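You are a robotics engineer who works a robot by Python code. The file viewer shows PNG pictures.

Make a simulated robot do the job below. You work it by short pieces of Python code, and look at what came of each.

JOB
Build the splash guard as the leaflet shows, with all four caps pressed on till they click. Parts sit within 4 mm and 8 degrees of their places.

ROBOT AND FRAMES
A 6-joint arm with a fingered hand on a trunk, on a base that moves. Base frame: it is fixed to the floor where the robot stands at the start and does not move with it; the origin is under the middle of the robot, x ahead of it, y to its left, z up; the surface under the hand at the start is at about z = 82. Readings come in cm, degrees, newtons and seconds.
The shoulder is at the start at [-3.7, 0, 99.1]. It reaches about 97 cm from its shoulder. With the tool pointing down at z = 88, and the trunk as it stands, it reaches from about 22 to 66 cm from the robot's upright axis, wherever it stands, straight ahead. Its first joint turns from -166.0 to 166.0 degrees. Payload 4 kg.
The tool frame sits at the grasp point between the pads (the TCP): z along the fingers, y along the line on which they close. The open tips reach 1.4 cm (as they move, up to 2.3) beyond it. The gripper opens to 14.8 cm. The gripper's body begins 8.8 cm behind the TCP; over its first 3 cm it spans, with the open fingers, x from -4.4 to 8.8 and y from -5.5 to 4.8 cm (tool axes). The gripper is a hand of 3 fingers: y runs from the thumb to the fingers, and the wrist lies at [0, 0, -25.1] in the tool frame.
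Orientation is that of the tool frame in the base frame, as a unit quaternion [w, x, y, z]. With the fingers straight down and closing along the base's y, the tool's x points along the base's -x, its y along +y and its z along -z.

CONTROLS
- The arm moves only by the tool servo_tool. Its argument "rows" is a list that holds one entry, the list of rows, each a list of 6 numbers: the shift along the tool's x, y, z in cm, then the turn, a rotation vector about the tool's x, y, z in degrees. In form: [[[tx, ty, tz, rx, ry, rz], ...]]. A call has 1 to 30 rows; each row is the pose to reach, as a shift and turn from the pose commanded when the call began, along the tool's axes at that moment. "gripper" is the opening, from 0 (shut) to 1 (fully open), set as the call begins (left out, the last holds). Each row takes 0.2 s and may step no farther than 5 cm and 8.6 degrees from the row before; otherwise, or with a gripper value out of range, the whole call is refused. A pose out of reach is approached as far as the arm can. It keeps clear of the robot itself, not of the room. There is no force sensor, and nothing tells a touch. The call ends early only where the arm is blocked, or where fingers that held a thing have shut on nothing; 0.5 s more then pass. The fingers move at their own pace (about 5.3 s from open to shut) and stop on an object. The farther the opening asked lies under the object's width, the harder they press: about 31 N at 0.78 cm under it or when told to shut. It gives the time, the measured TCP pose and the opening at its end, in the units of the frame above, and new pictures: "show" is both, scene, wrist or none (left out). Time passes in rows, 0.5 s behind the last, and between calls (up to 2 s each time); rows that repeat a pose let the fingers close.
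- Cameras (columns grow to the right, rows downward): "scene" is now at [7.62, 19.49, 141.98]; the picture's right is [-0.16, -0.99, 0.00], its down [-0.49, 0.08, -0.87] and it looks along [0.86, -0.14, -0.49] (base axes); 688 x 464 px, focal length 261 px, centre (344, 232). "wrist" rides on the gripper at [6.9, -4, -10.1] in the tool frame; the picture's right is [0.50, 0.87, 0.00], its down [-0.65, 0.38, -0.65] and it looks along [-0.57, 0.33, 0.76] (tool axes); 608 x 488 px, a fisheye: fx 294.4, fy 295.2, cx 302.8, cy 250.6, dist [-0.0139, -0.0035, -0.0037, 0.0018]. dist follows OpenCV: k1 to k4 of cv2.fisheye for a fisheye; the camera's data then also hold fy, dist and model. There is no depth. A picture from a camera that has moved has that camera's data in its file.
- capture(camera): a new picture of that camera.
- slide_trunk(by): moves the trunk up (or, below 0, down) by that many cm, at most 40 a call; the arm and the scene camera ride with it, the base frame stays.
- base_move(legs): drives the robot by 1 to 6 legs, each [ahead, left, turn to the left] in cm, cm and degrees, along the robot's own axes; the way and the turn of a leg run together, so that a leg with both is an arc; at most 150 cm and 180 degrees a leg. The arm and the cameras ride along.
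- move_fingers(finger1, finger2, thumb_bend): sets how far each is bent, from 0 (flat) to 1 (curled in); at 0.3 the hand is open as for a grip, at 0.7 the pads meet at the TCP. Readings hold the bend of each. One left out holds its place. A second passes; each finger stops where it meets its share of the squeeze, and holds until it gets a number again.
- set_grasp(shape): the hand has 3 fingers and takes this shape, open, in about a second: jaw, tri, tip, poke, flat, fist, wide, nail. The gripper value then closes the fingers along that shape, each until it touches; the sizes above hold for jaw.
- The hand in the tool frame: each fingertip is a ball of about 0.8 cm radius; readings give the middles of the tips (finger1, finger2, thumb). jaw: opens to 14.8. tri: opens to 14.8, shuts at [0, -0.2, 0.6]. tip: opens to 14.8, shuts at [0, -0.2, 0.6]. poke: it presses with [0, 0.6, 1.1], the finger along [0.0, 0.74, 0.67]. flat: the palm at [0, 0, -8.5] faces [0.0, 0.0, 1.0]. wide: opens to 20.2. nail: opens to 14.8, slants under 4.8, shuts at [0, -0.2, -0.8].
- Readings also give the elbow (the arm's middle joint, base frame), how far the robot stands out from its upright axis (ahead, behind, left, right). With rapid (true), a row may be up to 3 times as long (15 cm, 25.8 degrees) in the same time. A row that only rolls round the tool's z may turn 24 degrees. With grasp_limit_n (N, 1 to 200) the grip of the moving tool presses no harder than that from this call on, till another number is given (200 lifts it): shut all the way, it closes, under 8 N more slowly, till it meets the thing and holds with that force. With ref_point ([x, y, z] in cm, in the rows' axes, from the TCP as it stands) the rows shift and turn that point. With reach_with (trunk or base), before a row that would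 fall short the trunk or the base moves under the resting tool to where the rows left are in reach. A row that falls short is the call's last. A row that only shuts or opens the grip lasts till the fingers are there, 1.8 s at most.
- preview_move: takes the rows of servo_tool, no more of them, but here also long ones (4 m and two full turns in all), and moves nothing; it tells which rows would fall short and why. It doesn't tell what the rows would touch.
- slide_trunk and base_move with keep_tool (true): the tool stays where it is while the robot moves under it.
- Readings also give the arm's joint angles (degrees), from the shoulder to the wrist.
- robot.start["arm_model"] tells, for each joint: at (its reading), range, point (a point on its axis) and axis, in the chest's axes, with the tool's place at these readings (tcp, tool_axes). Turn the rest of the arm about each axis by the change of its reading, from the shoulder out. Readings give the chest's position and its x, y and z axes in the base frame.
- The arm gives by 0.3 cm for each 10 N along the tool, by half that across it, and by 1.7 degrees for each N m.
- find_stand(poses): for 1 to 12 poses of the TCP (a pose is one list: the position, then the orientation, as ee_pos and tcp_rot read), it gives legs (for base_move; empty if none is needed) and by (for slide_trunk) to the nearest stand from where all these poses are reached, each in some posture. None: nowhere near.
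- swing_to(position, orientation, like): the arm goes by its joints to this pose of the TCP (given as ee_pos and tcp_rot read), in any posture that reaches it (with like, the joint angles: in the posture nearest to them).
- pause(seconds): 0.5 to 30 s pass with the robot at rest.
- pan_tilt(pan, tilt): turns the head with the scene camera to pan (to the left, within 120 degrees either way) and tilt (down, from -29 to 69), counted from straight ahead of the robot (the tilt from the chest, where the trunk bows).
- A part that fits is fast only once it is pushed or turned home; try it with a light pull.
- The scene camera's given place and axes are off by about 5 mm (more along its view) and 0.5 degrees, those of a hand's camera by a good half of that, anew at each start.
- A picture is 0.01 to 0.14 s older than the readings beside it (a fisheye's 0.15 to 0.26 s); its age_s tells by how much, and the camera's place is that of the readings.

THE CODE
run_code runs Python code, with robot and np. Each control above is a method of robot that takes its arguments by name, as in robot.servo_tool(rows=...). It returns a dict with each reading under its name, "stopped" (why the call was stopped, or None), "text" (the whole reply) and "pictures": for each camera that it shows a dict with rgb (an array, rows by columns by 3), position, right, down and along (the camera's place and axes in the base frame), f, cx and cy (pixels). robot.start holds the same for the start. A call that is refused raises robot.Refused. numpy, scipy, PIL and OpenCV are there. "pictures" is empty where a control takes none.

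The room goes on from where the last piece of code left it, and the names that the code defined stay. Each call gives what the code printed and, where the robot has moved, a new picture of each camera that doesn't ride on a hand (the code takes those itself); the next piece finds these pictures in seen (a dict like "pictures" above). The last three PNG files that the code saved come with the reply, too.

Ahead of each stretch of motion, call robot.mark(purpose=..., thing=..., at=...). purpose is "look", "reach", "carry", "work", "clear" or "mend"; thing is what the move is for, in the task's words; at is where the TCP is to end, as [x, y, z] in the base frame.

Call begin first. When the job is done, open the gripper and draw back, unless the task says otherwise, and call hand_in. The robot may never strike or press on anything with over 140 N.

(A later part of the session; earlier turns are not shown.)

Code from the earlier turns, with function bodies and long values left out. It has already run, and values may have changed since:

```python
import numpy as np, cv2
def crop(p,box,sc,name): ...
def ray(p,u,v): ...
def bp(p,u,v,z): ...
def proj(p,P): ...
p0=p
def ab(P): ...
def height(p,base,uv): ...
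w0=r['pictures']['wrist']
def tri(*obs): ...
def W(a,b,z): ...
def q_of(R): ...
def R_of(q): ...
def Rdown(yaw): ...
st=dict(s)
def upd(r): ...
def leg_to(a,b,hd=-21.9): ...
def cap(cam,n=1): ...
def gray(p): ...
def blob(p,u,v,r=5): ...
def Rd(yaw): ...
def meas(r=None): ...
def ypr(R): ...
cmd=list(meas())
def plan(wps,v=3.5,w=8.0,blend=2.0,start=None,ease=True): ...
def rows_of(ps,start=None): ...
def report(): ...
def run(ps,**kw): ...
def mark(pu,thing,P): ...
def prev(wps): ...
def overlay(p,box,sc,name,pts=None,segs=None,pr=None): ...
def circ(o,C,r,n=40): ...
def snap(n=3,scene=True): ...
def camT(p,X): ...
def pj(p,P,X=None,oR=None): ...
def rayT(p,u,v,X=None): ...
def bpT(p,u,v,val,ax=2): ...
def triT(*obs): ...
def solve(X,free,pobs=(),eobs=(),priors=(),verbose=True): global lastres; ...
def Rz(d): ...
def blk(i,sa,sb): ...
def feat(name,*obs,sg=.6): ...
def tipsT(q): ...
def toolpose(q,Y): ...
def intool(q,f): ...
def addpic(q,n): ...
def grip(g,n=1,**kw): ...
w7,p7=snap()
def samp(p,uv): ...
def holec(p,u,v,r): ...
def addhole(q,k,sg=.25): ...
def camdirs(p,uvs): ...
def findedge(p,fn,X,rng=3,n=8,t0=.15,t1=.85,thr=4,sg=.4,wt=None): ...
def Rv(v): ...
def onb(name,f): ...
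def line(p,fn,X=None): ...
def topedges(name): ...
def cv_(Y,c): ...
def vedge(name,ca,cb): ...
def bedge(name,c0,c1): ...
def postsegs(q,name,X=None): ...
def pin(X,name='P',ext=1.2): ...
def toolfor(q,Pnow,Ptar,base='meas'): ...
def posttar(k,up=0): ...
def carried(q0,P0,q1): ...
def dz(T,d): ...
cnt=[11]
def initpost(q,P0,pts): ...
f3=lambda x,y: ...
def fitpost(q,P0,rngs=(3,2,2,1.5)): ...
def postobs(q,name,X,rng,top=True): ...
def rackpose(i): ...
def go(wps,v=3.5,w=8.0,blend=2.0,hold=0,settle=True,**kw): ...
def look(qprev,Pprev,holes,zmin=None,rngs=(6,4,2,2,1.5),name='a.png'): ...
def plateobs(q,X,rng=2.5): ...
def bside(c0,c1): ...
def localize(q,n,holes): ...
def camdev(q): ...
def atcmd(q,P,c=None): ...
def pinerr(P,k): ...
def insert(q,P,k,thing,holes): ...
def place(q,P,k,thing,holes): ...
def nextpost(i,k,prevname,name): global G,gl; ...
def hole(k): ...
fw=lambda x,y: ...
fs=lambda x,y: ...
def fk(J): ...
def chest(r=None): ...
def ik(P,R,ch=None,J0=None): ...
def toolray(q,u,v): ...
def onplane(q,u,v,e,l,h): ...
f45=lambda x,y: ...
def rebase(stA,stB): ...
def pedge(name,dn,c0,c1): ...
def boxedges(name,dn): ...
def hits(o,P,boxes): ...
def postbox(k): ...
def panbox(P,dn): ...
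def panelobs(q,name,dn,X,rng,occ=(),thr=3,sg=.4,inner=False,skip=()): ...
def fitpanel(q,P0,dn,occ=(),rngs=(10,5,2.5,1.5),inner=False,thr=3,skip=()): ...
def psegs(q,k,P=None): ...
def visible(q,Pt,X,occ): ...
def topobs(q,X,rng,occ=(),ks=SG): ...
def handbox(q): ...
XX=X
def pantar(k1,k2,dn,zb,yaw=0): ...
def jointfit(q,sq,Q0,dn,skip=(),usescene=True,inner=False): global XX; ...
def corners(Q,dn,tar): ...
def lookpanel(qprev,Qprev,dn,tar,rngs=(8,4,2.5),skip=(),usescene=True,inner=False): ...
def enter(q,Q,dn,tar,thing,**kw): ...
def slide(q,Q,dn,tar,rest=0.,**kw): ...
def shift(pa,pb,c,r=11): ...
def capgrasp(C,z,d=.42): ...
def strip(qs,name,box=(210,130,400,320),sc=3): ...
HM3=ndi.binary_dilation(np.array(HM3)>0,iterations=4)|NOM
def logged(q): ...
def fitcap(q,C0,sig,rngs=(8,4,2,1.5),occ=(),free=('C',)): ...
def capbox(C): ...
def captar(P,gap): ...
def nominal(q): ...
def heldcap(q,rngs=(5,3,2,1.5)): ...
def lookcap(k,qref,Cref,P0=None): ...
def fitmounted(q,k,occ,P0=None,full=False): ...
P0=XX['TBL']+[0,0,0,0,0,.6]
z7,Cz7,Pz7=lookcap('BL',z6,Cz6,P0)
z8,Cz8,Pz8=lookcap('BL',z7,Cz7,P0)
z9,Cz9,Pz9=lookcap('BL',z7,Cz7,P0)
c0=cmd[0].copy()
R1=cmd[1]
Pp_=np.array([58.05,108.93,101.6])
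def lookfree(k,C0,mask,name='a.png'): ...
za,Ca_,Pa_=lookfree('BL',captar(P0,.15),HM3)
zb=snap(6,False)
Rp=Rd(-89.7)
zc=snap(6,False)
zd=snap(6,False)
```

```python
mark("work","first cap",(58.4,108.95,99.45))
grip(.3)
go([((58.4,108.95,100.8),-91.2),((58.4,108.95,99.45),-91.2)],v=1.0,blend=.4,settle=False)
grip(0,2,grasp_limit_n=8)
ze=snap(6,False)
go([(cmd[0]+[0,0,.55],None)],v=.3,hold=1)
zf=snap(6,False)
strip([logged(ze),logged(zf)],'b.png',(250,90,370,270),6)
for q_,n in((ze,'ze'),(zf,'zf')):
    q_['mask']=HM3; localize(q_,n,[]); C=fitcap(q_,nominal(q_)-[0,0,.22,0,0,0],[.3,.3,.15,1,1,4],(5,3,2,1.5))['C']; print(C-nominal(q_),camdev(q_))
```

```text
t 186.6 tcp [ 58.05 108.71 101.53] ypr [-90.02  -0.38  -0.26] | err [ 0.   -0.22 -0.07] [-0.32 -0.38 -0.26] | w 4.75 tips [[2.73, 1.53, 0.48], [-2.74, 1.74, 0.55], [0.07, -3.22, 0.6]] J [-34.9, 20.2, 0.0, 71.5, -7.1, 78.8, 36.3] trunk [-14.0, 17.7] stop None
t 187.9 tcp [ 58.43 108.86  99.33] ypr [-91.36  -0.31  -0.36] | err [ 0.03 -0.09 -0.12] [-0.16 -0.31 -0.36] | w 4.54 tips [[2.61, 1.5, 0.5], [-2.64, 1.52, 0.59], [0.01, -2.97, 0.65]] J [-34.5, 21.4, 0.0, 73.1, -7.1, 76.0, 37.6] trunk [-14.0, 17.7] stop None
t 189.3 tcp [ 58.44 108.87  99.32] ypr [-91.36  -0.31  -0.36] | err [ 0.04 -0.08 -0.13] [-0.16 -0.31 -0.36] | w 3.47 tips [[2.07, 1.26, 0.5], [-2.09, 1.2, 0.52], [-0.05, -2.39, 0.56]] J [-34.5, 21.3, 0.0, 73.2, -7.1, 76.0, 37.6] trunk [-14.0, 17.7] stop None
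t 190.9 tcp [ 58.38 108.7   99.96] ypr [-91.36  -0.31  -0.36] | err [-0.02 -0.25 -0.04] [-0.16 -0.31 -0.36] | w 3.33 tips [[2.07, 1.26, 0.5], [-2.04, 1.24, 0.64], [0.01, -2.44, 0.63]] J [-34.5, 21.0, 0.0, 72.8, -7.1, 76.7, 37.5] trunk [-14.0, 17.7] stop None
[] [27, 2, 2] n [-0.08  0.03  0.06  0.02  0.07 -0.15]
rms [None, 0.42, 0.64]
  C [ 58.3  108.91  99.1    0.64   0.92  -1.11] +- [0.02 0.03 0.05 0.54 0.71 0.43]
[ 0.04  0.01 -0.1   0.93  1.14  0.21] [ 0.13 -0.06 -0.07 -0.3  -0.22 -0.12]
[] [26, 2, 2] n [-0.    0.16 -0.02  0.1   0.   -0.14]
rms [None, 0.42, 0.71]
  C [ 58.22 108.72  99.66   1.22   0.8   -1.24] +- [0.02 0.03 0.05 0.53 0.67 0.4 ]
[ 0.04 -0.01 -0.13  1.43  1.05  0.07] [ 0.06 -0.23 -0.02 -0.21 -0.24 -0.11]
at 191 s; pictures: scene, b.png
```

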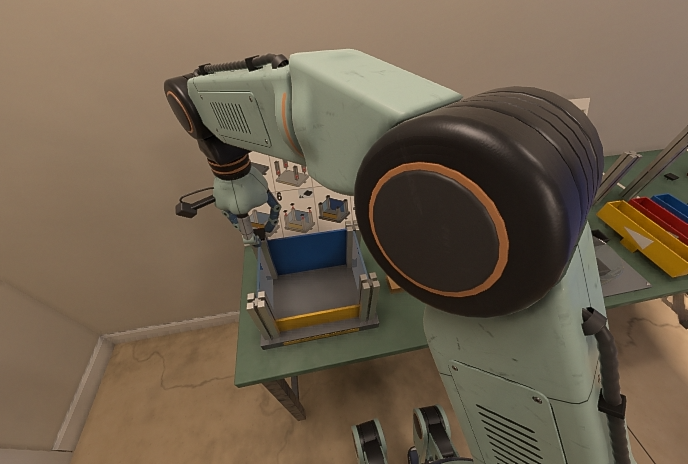

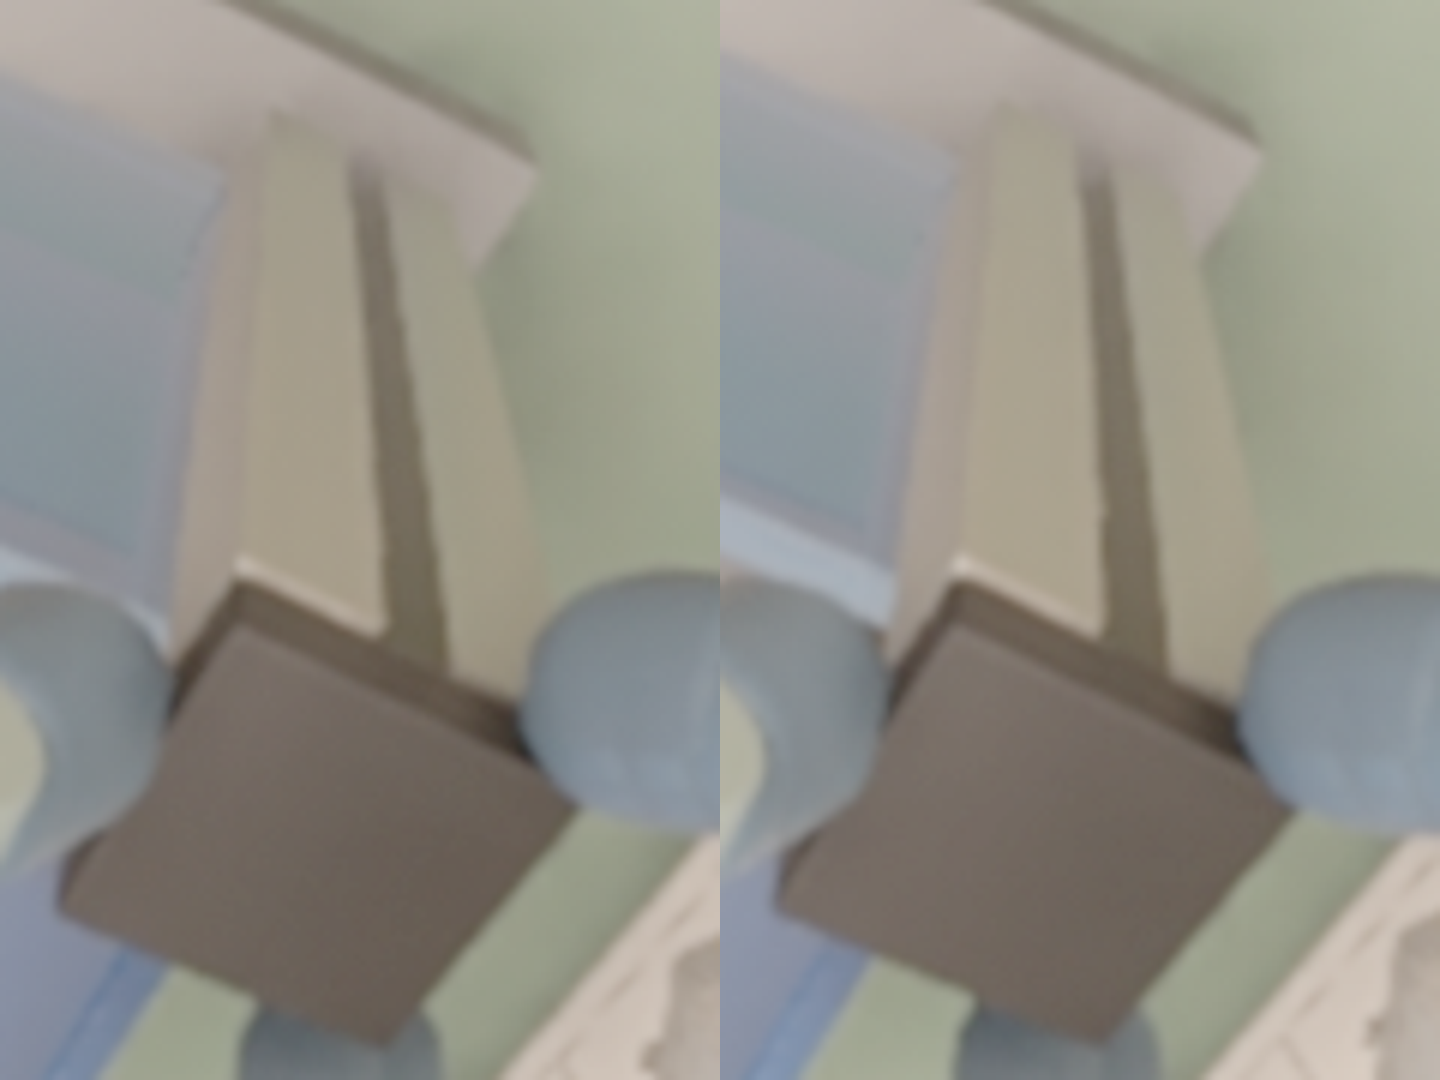

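```python
go([((58.33,109.0,99.33),-89.9)],v=.4,settle=False)
mark("clear","first cap",(56,76,106)); grip(.37)
go([((58.33,109.0,103),None),((56,95,106),-90),((56,70,106),-90)],v=3.5,blend=2,hold=1)
t1,st1=snap()
print('cap2',triT((p0,447.5,293),(w0,202.5,194)),bpT(p0,447.5,293,83.2),bpT(w0,202.5,194,83.2))
print('cap3',bpT(w0,162,255,83.2)); print('cap4',bpT(p0,558,301,83.2),bpT(w0,43,69,83.2))
print('tall',triT((p0,497,240),(w0,56,258)),'mid',triT((p0,440,252),(w0,209,297)),'short',triT((p0,564,309),(w0,80,25)))
print('back edge',bpT(w0,6,130,82.2),bpT(w0,76,199,82.2),bpT(w0,170,278,82.2),'leaf',bpT(w0,246,235,82.3),bpT(w0,178,283,82.2))
crop(w0,(0,0,320,340),3.6,'a.png'); crop(st1,(220,200,400,370),6,'b.png')
```

```text
t 192.0 tcp [ 58.44 108.95  99.26] ypr [-90.02  -0.19  -0.13] | err [ 0.11 -0.05 -0.07] [-0.12 -0.19 -0.13] | w 3.31 tips [[2.07, 1.26, 0.5], [-2.05, 1.14, 0.63], [0.01, -2.44, 0.63]] J [-34.5, 21.1, 0.0, 73.6, -6.9, 75.7, 36.4] trunk [-14.0, 17.7] stop None
t 193.2 tcp [ 58.43 108.94  99.26] ypr [-90.02  -0.16   0.03] | err [ 0.1  -0.06 -0.07] [-0.12 -0.16  0.03] | w 5.5 tips [[3.05, 1.75, 0.59], [-3.02, 1.82, 0.66], [0.0, -3.54, 0.6]] J [-34.5, 21.1, 0.0, 73.6, -6.8, 75.7, 36.3] trunk [-14.0, 17.7] stop None
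t 196.7 tcp [ 55.92  70.02 106.12] ypr [-90.02  -0.16   0.03] | err [-0.08  0.02  0.12] [-0.02 -0.16  0.03] | w 5.56 tips [[3.02, 1.78, 0.63], [-3.02, 1.82, 0.66], [0.0, -3.54, 0.6]] J [14.0, 1.9, 0.0, 89.1, 2.9, 77.7, -13.7] trunk [-14.0, 17.7] stop None
cap2 (array([70.54,  2.59, 83.61]), [0.1, 0.1]) [71.15  2.5  83.2 ] [70.72  2.6  83.2 ]
cap3 [85.98  5.39 83.2 ]
cap4 [ 75.12 -30.86  83.2 ] [ 74.47 -31.41  83.2 ]
tall (array([ 72.97,  -7.4 , 103.73]), [0.15, 0.15]) mid (array([69.04,  7.76, 99.47]), [0.21, 0.21]) short (array([ 60.34, -22.55,  92.48]), [0.2, 0.2])
back edge [ 91.61 -36.17  82.2 ] [ 90.75 -13.69  82.2 ] [90.96 10.12 82.2 ] leaf [71.54 12.24 82.3 ] [90.73 11.99 82.2 ]
at 197 s; pictures: scene, a.png, b.png
```

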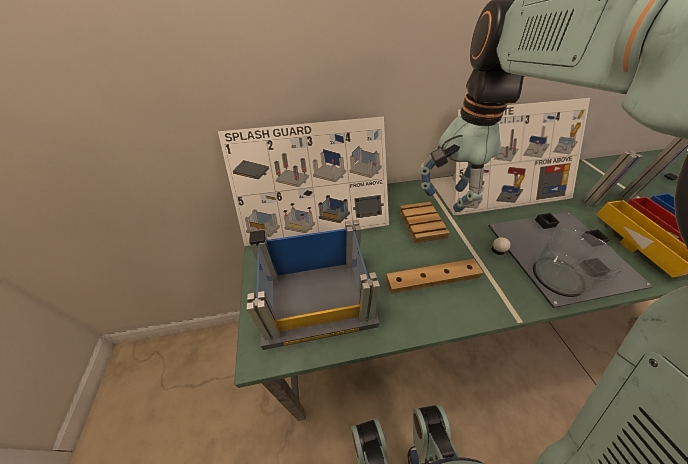

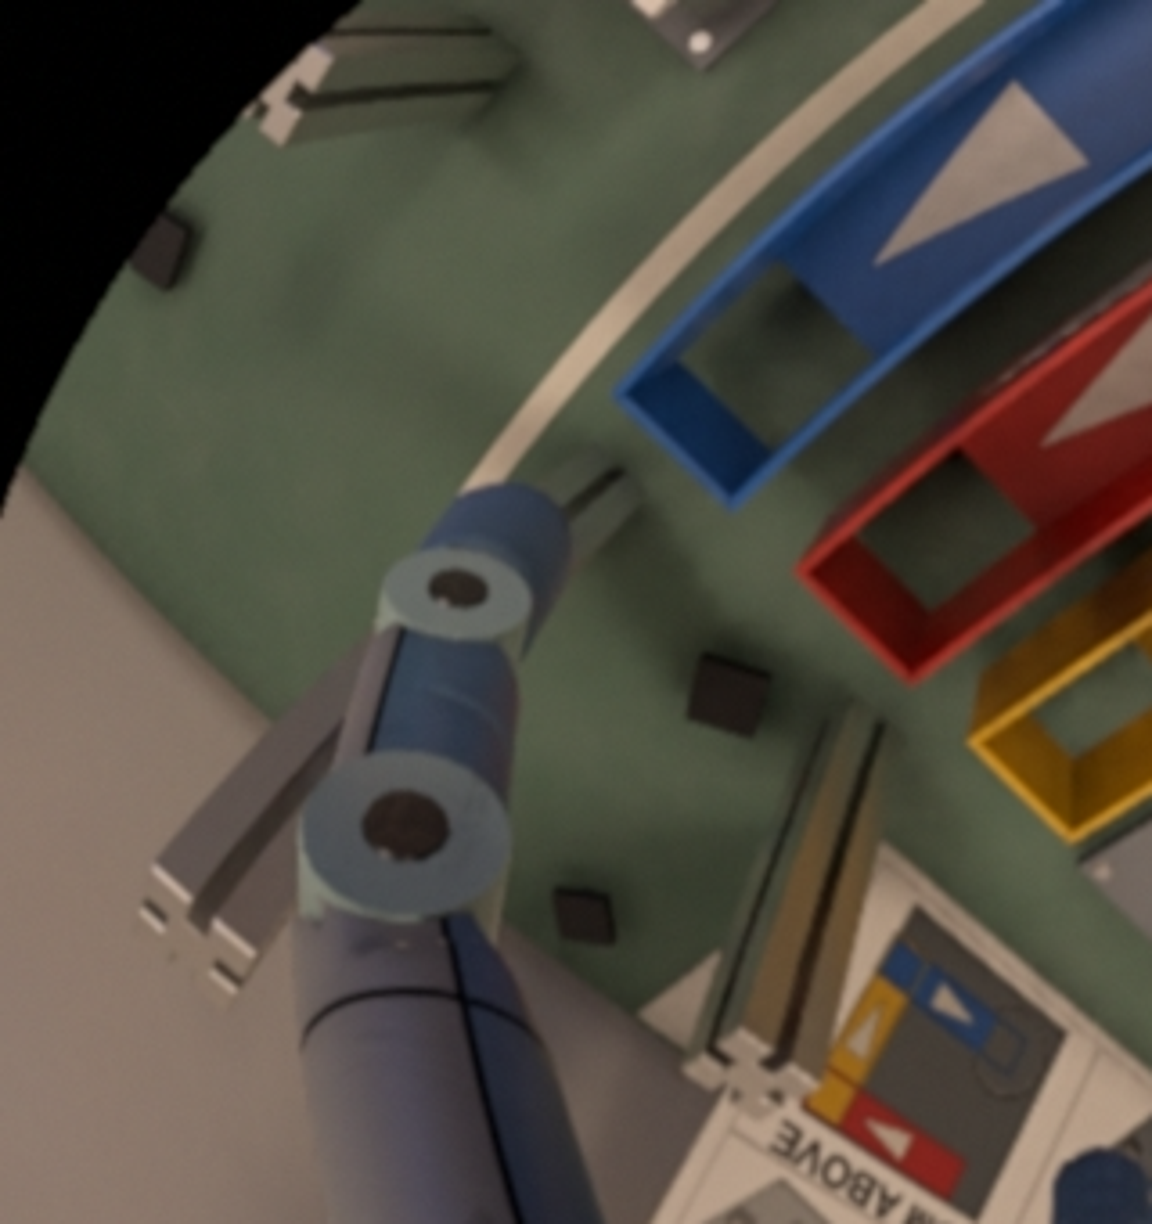

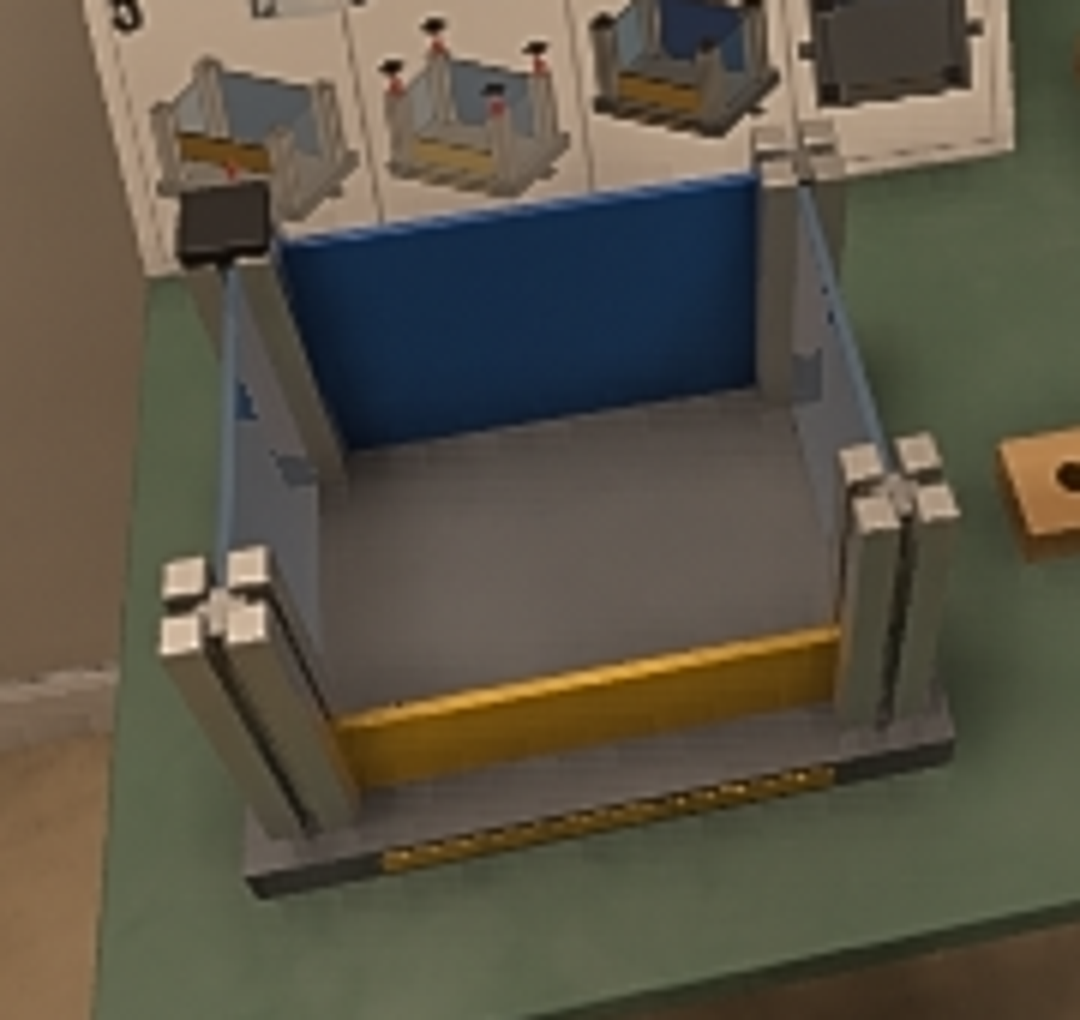

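```python
print('table leg',bpT(p7,668,312,0))
def drive(a,b):
    st0=dict(st); r=upd(robot.base_move(legs=[leg_to(a,b,-21.6)])); print(r['stopped'],ab([*st['robot x, y, heading'][:2],0]),st['robot x, y, heading'][2]); rebase(st0,st); return r
mark("reach","second cap",(74.8,-31,83.6))
drive(16.7,9)
t2,st2=snap(4)
crop(t2,(200,60,608,400),3,'a.png'); crop(st2,(300,120,580,330),4.5,'b.png')
```

```text
table leg [ 44.45 -92.8    0.  ]
None [16.87  9.37  0.  ] -21.7
cmd [ 59.27  -0.35 106.  ] [-90.52   0.    -0.  ] meas [ 59.05  -0.37 105.96] [-90.53  -0.16   0.03]
at 203 s; pictures: scene, a.png, b.png
```

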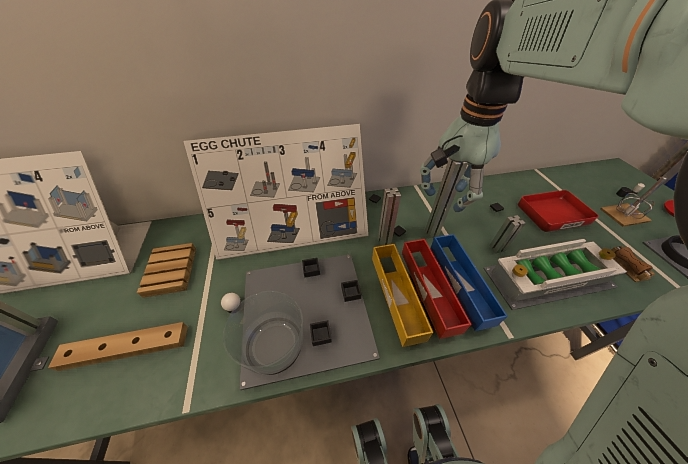

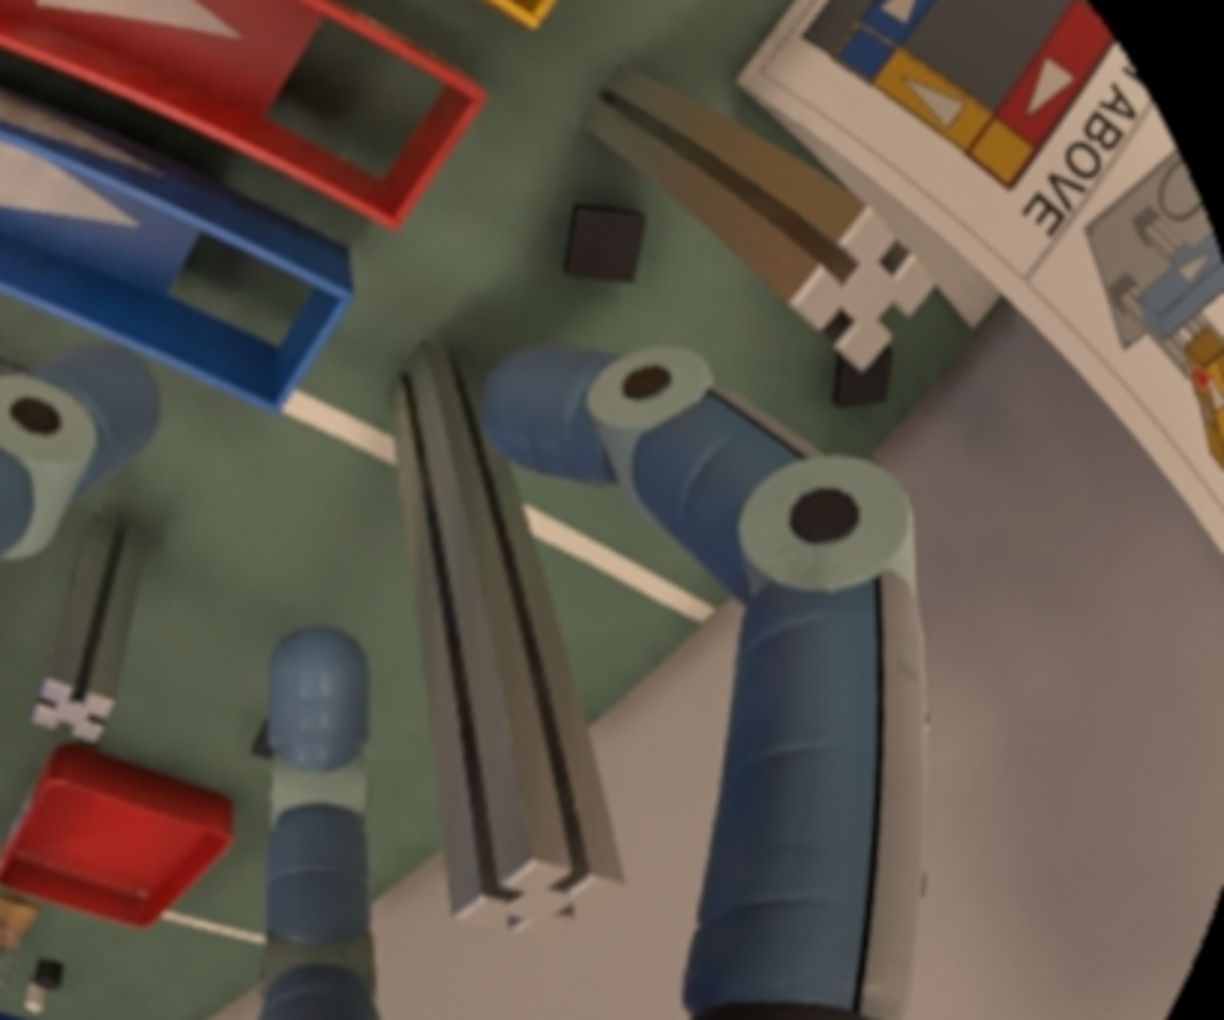

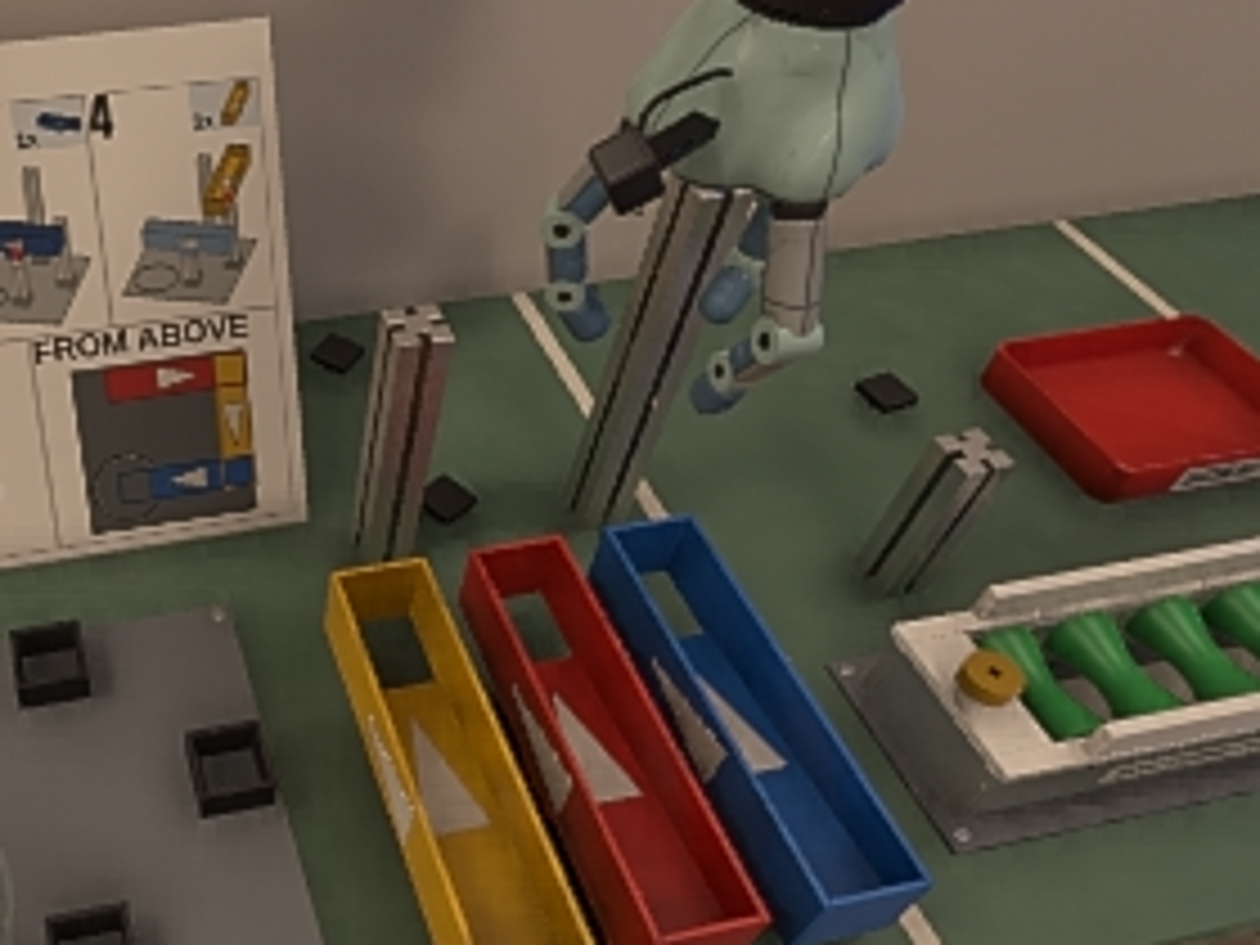

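```python
import inspect
def w(u,v): return (t2,200+u/3,60+v/3)
def s(u,v): return (st2,300+u/4.5,120+v/4.5)
for nm,a_,b_ in [('cap2',(604,243),(448,498)),('cap3',(862,380),(337,352)),('midtop',(864,288),(417,323)),('midbase',(612,95),(385,555)),('talltop',(537,893),(720,190)),('tallbase',(425,365),(597,515)),('shorttop',(73,710),(973,450)),('leaf',(738,78),(308,520))]:
    print(nm, triT(w(*a_),s(*b_)))
crop(t2,(0,0,608,488),2,'a.png'); crop(st2,(250,80,600,330),3.5,'b.png')
```

```text
cap2 (array([70.44,  2.61, 83.61]), [0.03, 0.03])
cap3 (array([86.35,  5.3 , 82.9 ]), [0.06, 0.06])
midtop (array([ 68.42,   7.6 , 100.03]), [0.11, 0.11])
midbase (array([67.33,  7.69, 82.8 ]), [0.04, 0.04])
talltop (array([ 70.49,  -8.73, 104.89]), [0.19, 0.19])
tallbase (array([67.39, -6.07, 83.41]), [0.18, 0.18])
shorttop (array([ 59.97, -22.28,  93.17]), [0.06, 0.06])
leaf (array([71.09, 11.61, 82.8 ]), [0.04, 0.04])
at 203 s; pictures: a.png, b.png
```

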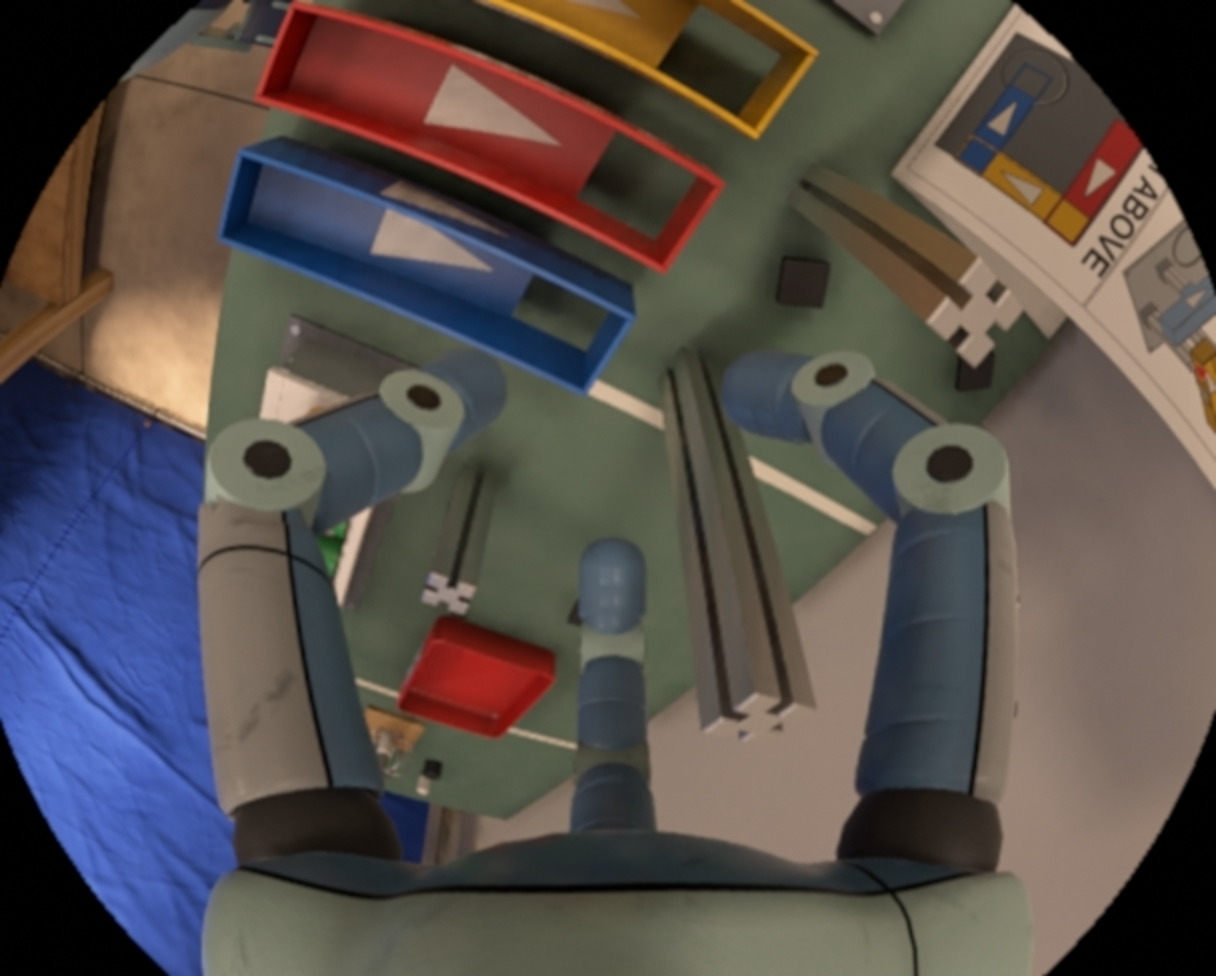

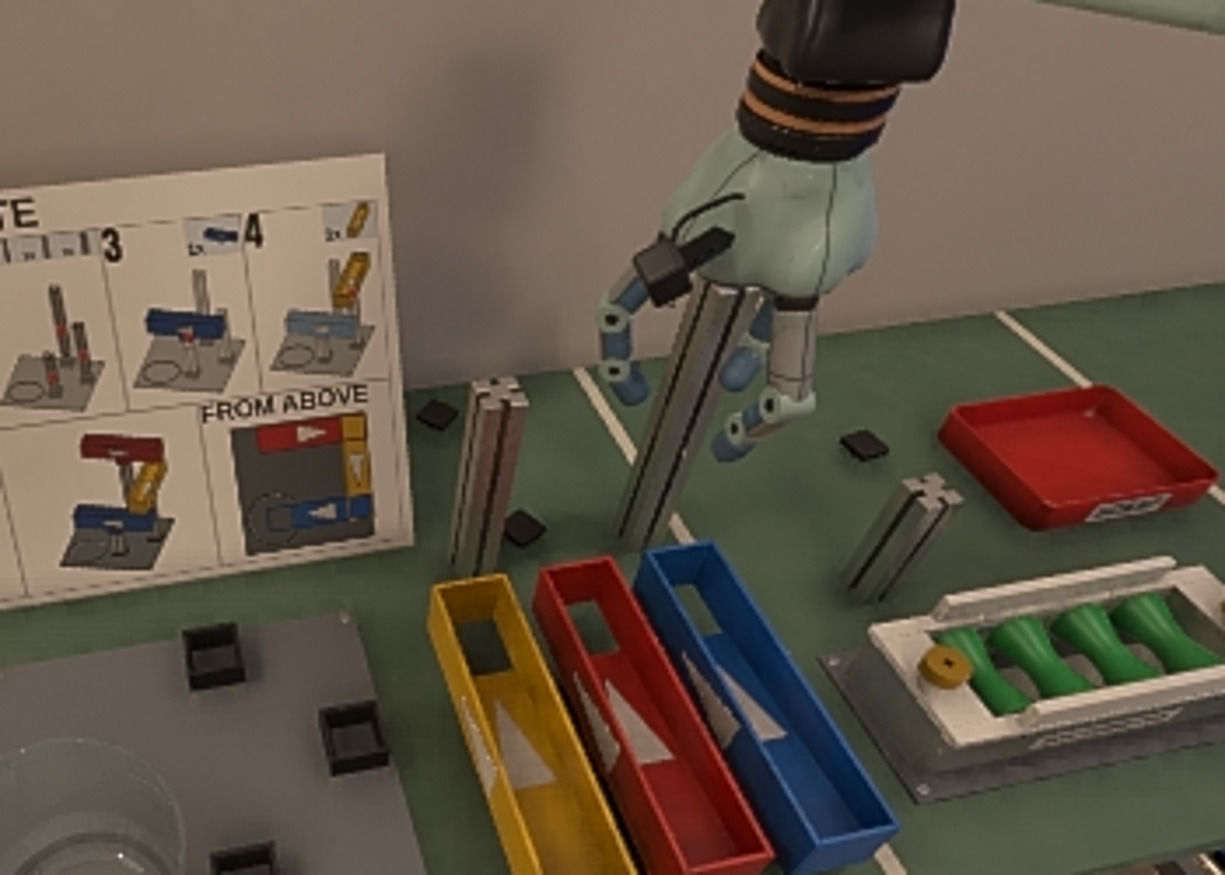

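```python
crop(t2,(310,60,530,390),4,'a.png'); crop(st2,(360,140,520,260),8,'b.png')
print(camT(t2,XX)[0],camT(st2,XX)[0],camT(p0,XX)[0],camT(w0,XX)[0])
print(pj(p0,np.array([68.5,-7,82.15])),pj(p0,np.array([68.5,-7,106])),pj(p0,np.array([68.5,7.6,82.15])))
print(st)
```

```text
[ 54.93   6.54 116.07] [ 23.64  28.13 138.69] [  0.53  20.85 141.75] [ 47.25  -4.1  118.11]
[[479.88 305.99]] [[502.41 240.29]] [[431.2  298.53]]
{'stopped': None, 'text': 'time_s: 0.0\nee_pos: [49.09, -17.34, 107.96]\ntcp_rot: [-0.001, 0.001, 1.0, 0.0]\ngrip_width: 14.78\nshape: jaw\nbend: [0.3, 0.3, 0.3]\nfingertips: [[7.15, 4.09, 0.56], [-7.14, 4.18, 0.6], [-0.02, -8.16, 0.61]]\njoint angles: [21.0, 17.2, 0.0, 63.9, 4.1, 88.1, -110.8]\nelbow: [16.69, -5.23, 130.17]\ntrunk travel left (down, up): [-14.0, 17.7]\nrobot x, y, heading: [0.39, 0.29, -0.1]\nstands out: [57.4, 31.6, 34.9, 26.4]\nchest position: [-6.67, 0.06, 99.69]\nchest axes: [[0.9799, 0.0, -0.1996], [0.0, 1.0, 0.0], [0.1996, 0.0, 0.9799]]\nhead pan, tilt: [-9.3, 29.4]', 'time_s': 203.4, 'ee_pos': [54.65, -22.37, 105.96], 'tcp_rot': [0.001, 0.831, 0.556, 0.001], 'grip_width': 5.56, 'shape': 'jaw', 'bend': [0.55, 0.55, 0.55], 'fingertips': [[3.02, 1.78, 0.63], [-3.02, 1.82, 0.66], [0.0, -3.54, 0.6]], 'joint angles': [14.1, 1.9, 0.0, 89.1, 2.9, 77.6, -13.7], 'elbow': [26.46, -2.03, 134.9], 'trunk travel left (down, up)': [-14.0, 17.7], 'robot x, y, heading': [19.15, 2.4, -21.7], 'stands out': [47.0, 31.6, 34.9, 26.0], 'chest position': [12.89, 4.61, 99.68], 'chest axes': [[0.9105, -0.3621, -0.1998], [0.3696, 0.9292, -0.0001], [0.1857, -0.0737, 0.9798]], 'head pan, tilt': [-11.9, 48.0], 'pictures': {'scene': {'position': array([  7.62,  19.49, 141.98]), 'right': array([-0.16, -0.99,  0.  ]), 'down': array([-0.49,  0.08, -0.87]), 'along':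 array([ 0.86, -0.14, -0.49]), 'f': 260.8, 'cx': 344.0, 'cy': 232.0, 'age_s': 0.106, 'rgb': array([[[188, 164, 133],
        [189, 165, 135],
        [190, 164, 135],
        ...,
        [162, 139, 123],
        [162, 140, 122],
        [162, 140, 122]],

       [[189, 163, 134],
        [190, 164, 134],
        [191, 165, 135],
        ...,
        [163, 141, 123],
        [163, 141, 123],
        [163, 141, 123]],

       [[189, 162, 133],
        [190, 164, 134],
        [190, 164, 134],
        ...,
        [162, 139, 122],
        [163, 141, 123],
        [163, 141, 123]],

       ...,

       [[130, 101,  72],
        [131, 102,  72],
        [132, 103,  73],
        ...,
        [120, 123, 103],
        [121, 124, 103],
        [120, 124, 103]],

       [[131, 102,  73],
        [131, 102,  72],
        [132, 103,  73],
        ...,
        [121, 124, 103],
        [120, 124, 101],
        [120, 125, 102]],

       [[134, 104,  74],
        [133, 103,  73],
        [131, 102,  72],
        ...,
        [120, 123, 102],
        [122, 126, 103],
        [120, 125, 102]]], shape=(464, 688, 3), dtype=uint8)}, 'wrist': {'position': array([ 42.3 , -21.29, 118.16]), 'right': array([-0.5 ,  0.87,  0.  ]), 'down': array([0.65, 0.38, 0.65]), 'along': array([ 0.57,  0.33, -0.76]), 'f': 294.4, 'cx': 302.8, 'cy': 250.6, 'fy': 295.2, 'dist': array([-0.01, -0.  , -0.  ,  0.  ]), 'model': 'fisheye', 'age_s': 0.228, 'rgb': array([[[0, 0, 0],
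        [0, 0, 0],
        [0, 0, 0],
        ...,
        [1, 1, 1],
        [2, 2, 1],
        [1, 1, 1]],

       [[1, 0, 0],
        [0, 0, 0],
        [0, 0, 0],
        ...,
        [0, 0, 0],
        [0, 0, 0],
        [1, 1, 1]],

       [[0, 0, 0],
        [0, 0, 0],
        [0, 0, 0],
        ...,
        [0, 0, 1],
        [0, 0, 0],
        [0, 0, 0]],

       ...,

       [[0, 0, 1],
        [0, 1, 1],
        [0, 1, 0],
        ...,
        [1, 0, 1],
        [0, 0, 0],
        [0, 0, 0]],

       [[0, 0, 0],
        [1, 1, 1],
        [0, 0, 0],
        ...,
        [0, 0, 1],
        [0, 0, 1],
        [0, 0, 0]],

       [[0, 0, 1],
        [1, 0, 0],
        [0, 0, 0],
        ...,
        [0, 0, 1],
        [0, 1, 1],
        [0, 1, 1]]], shape=(488, 608, 3), dtype=uint8)}}, 'arm_model': {'at': [21.04, 17.16, 0.0, 63.91, 4.12, 88.14, -110.79], 'range': [[-164.0, 164.0], [-84.0, 118.0], [0.0, 0.0], [2.0, 147.0], [-164.0, 164.0], [-115.0, 115.0], [-172.0, 172.0]], 'point': [[3.0, 0.0, -16.75], [3.0, 0.0, 0.0], [6.09, -1.19, 10.73], [16.7, -5.27, 34.65], [26.34, -8.98, 40.13], [48.01, -17.32, 43.77], [49.41, -17.32, 36.92]], 'axis': [[0.0, 0.0, -1.0], [0.3591, 0.9333, 0.0], [0.0, 0.0, 0.0], [0.3591, 0.9333, 0.0], [0.922, -0.3547, 0.1553], [0.3477, 0.9349, 0.071], [0.2002, 0.0, -0.9798]], 'slides': [False, False, False, False, False, False, False], 'tcp': [53.03, -17.32, 19.21], 'tool_axes': [[-0.9798, -0.0001, -0.2002], [-0.0001, 1.0, 0.0], [0.2002, 0.0, -0.9798]]}, "joints allow a turn about the tool's z of": [180.0, -150.0]}
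at 203 s; pictures: a.png, b.png
```

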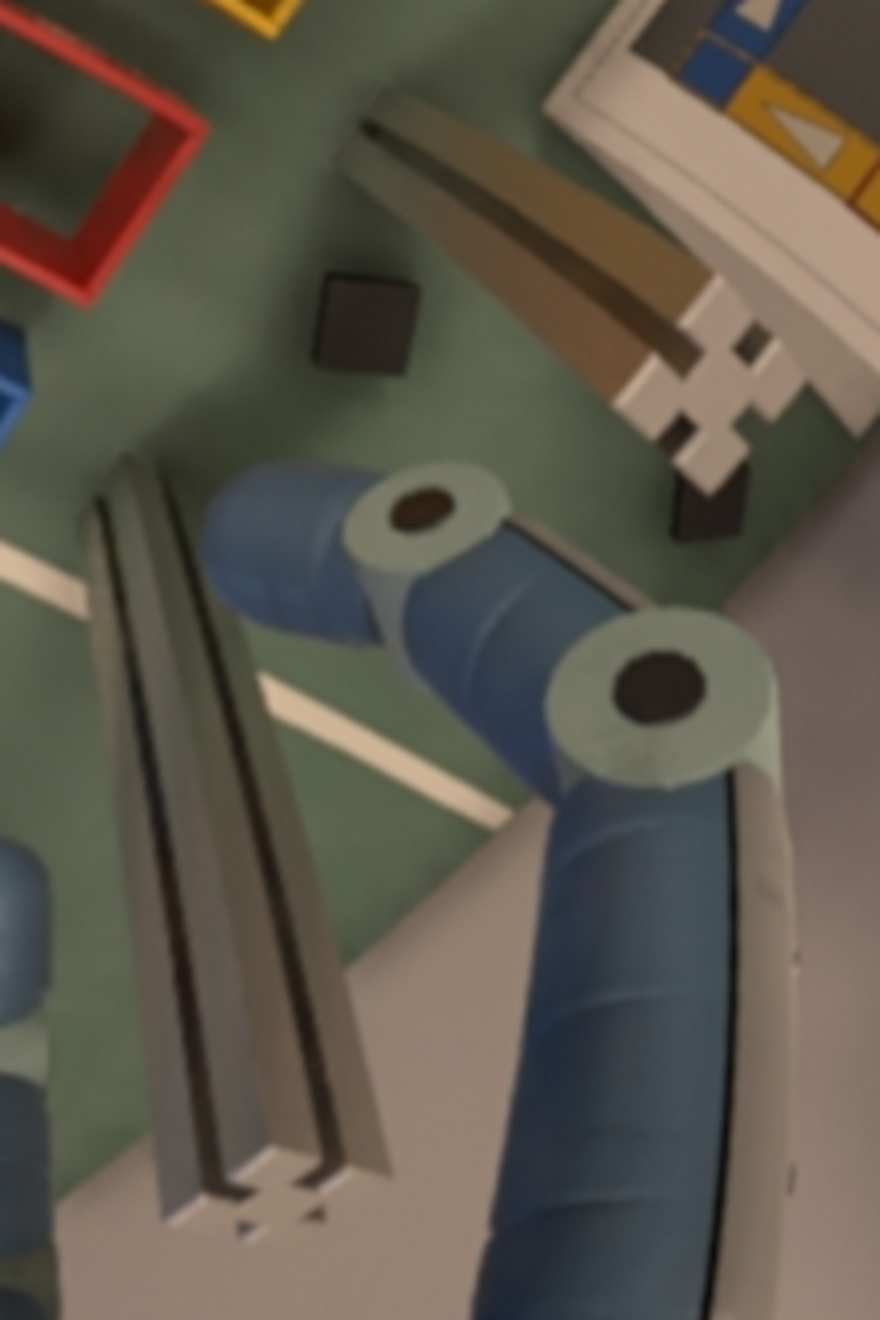

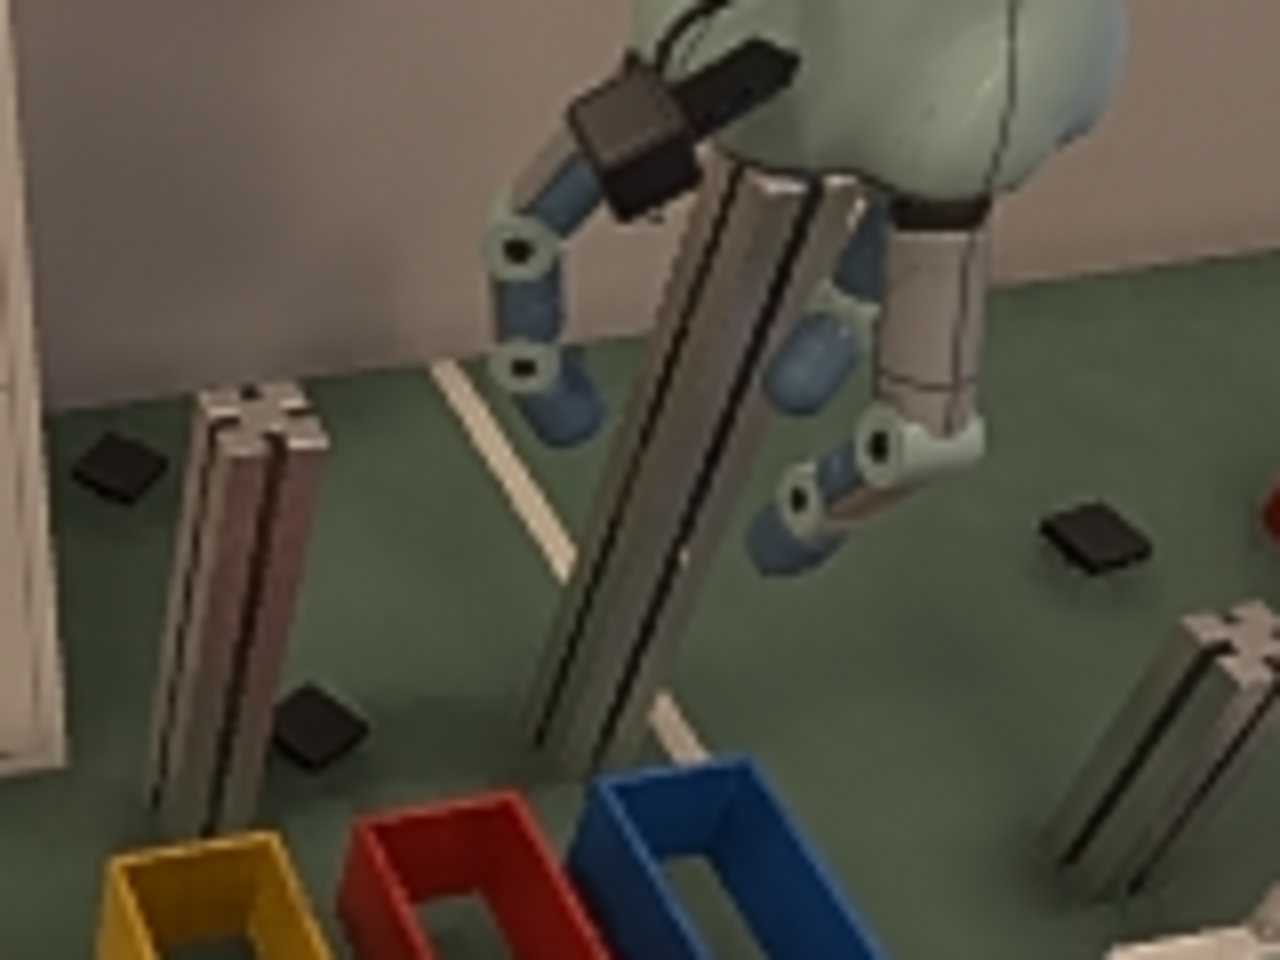

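```python
from scipy.optimize import least_squares
def w(u,v): return (t2,310+u/4-.375,60+v/4-.375)
def s(u,v): return (st2,360+u/8-.44,140+v/8-.44)
def fitbox(obs,x0):
    def res(x):
        r=[]
        for (p,u,v),(i,j,top) in obs:
            P=np.r_[x[:2],x[2] if top else 82.15]+Rz(x[3])@[i*x[4]/2,j*x[4]/2,0]
            r+=list(pj(p,P)[0]-[u,v])
        return np.array(r)
    o=least_squares(res,x0); return o.x,np.round(o.fun,1)
tall,r=fitbox([(w(272,1150),(-1,1,1)),(w(165,1222),(-1,-1,1)),(w(392,1178),(1,1,1)),(w(135,452),(-1,1,0)),(s(758,192),(-1,1,1)),(s(865,185),(-1,-1,1)),(s(552,775),(-1,1,0)),(s(522,718),(1,1,0))],[69,-7,105,0,3]); print(tall,r)
mid,r=fitbox([(w(615,403),(-1,-1,1)),(w(718,273),(-1,1,1)),(w(810,378),(1,1,1)),(w(710,495),(1,-1,1)),(w(338,165),(-1,-1,0)),(w(388,88),(-1,1,0)),(s(218,455),(-1,1,1)),(s(328,442),(-1,-1,1)),(s(200,392),(1,1,1)),(s(300,380),(1,-1,1))],[68.5,7.6,100,0,3]); print(mid,r)
for nm,cs in [('cap2',[w(325,273),w(420,283),w(405,372),w(315,365)]),('cap2s',[s(312,682),s(368,722),s(313,762)]),('cap3s',[s(118,432),s(168,463),s(125,495),s(72,465)]),('cap4s',[s(1095,502),s(1152,540),s(1098,565),s(1042,527)])]:
    print(nm,[bpT(*c,83.2).round(2) for c in cs])
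crop(p0,(380,200,600,340),5.5,'a.png'); crop(w0,(0,0,608,488),2,'b.png')
```

```text
[ 68.77  -6.9  106.56  -1.4    2.93] [ 1.1 -0.6  0.2 -0.2  0.4  0.7 -1.4  1.   1.1  0.7  0.1  0.2  0.2  1.3
  0.1  1.1]
[68.67  7.57 99.74  0.02  2.96] [-0.1  0.5  0.6  0.5  0.1 -0.2  0.1  0.1 -0.6 -0.6  0.9 -0.4  1.6  0.9
  0.1  0.9  0.   0.8 -0.6  0.8]
cap2 [array([68.56,  3.17, 83.2 ]), array([71.19,  4.65, 83.2 ]), array([72.65,  2.08, 83.2 ]), array([70.09,  0.61, 83.2 ])]
cap2s [array([73.06,  1.89, 83.2 ]), array([70.74,  0.57, 83.2 ]), array([69.27,  3.18, 83.2 ])]
cap3s [array([88.45,  4.96, 83.2 ]), array([86.12,  3.5 , 83.2 ]), array([84.55,  5.77, 83.2 ]), array([86.78,  7.39, 83.2 ])]
cap4s [array([ 76.41, -32.29,  83.2 ]), array([ 73.92, -33.17,  83.2 ]), array([ 73.04, -30.24,  83.2 ]), array([ 75.48, -29.35,  83.2 ])]
at 203 s; pictures: a.png, b.png
```

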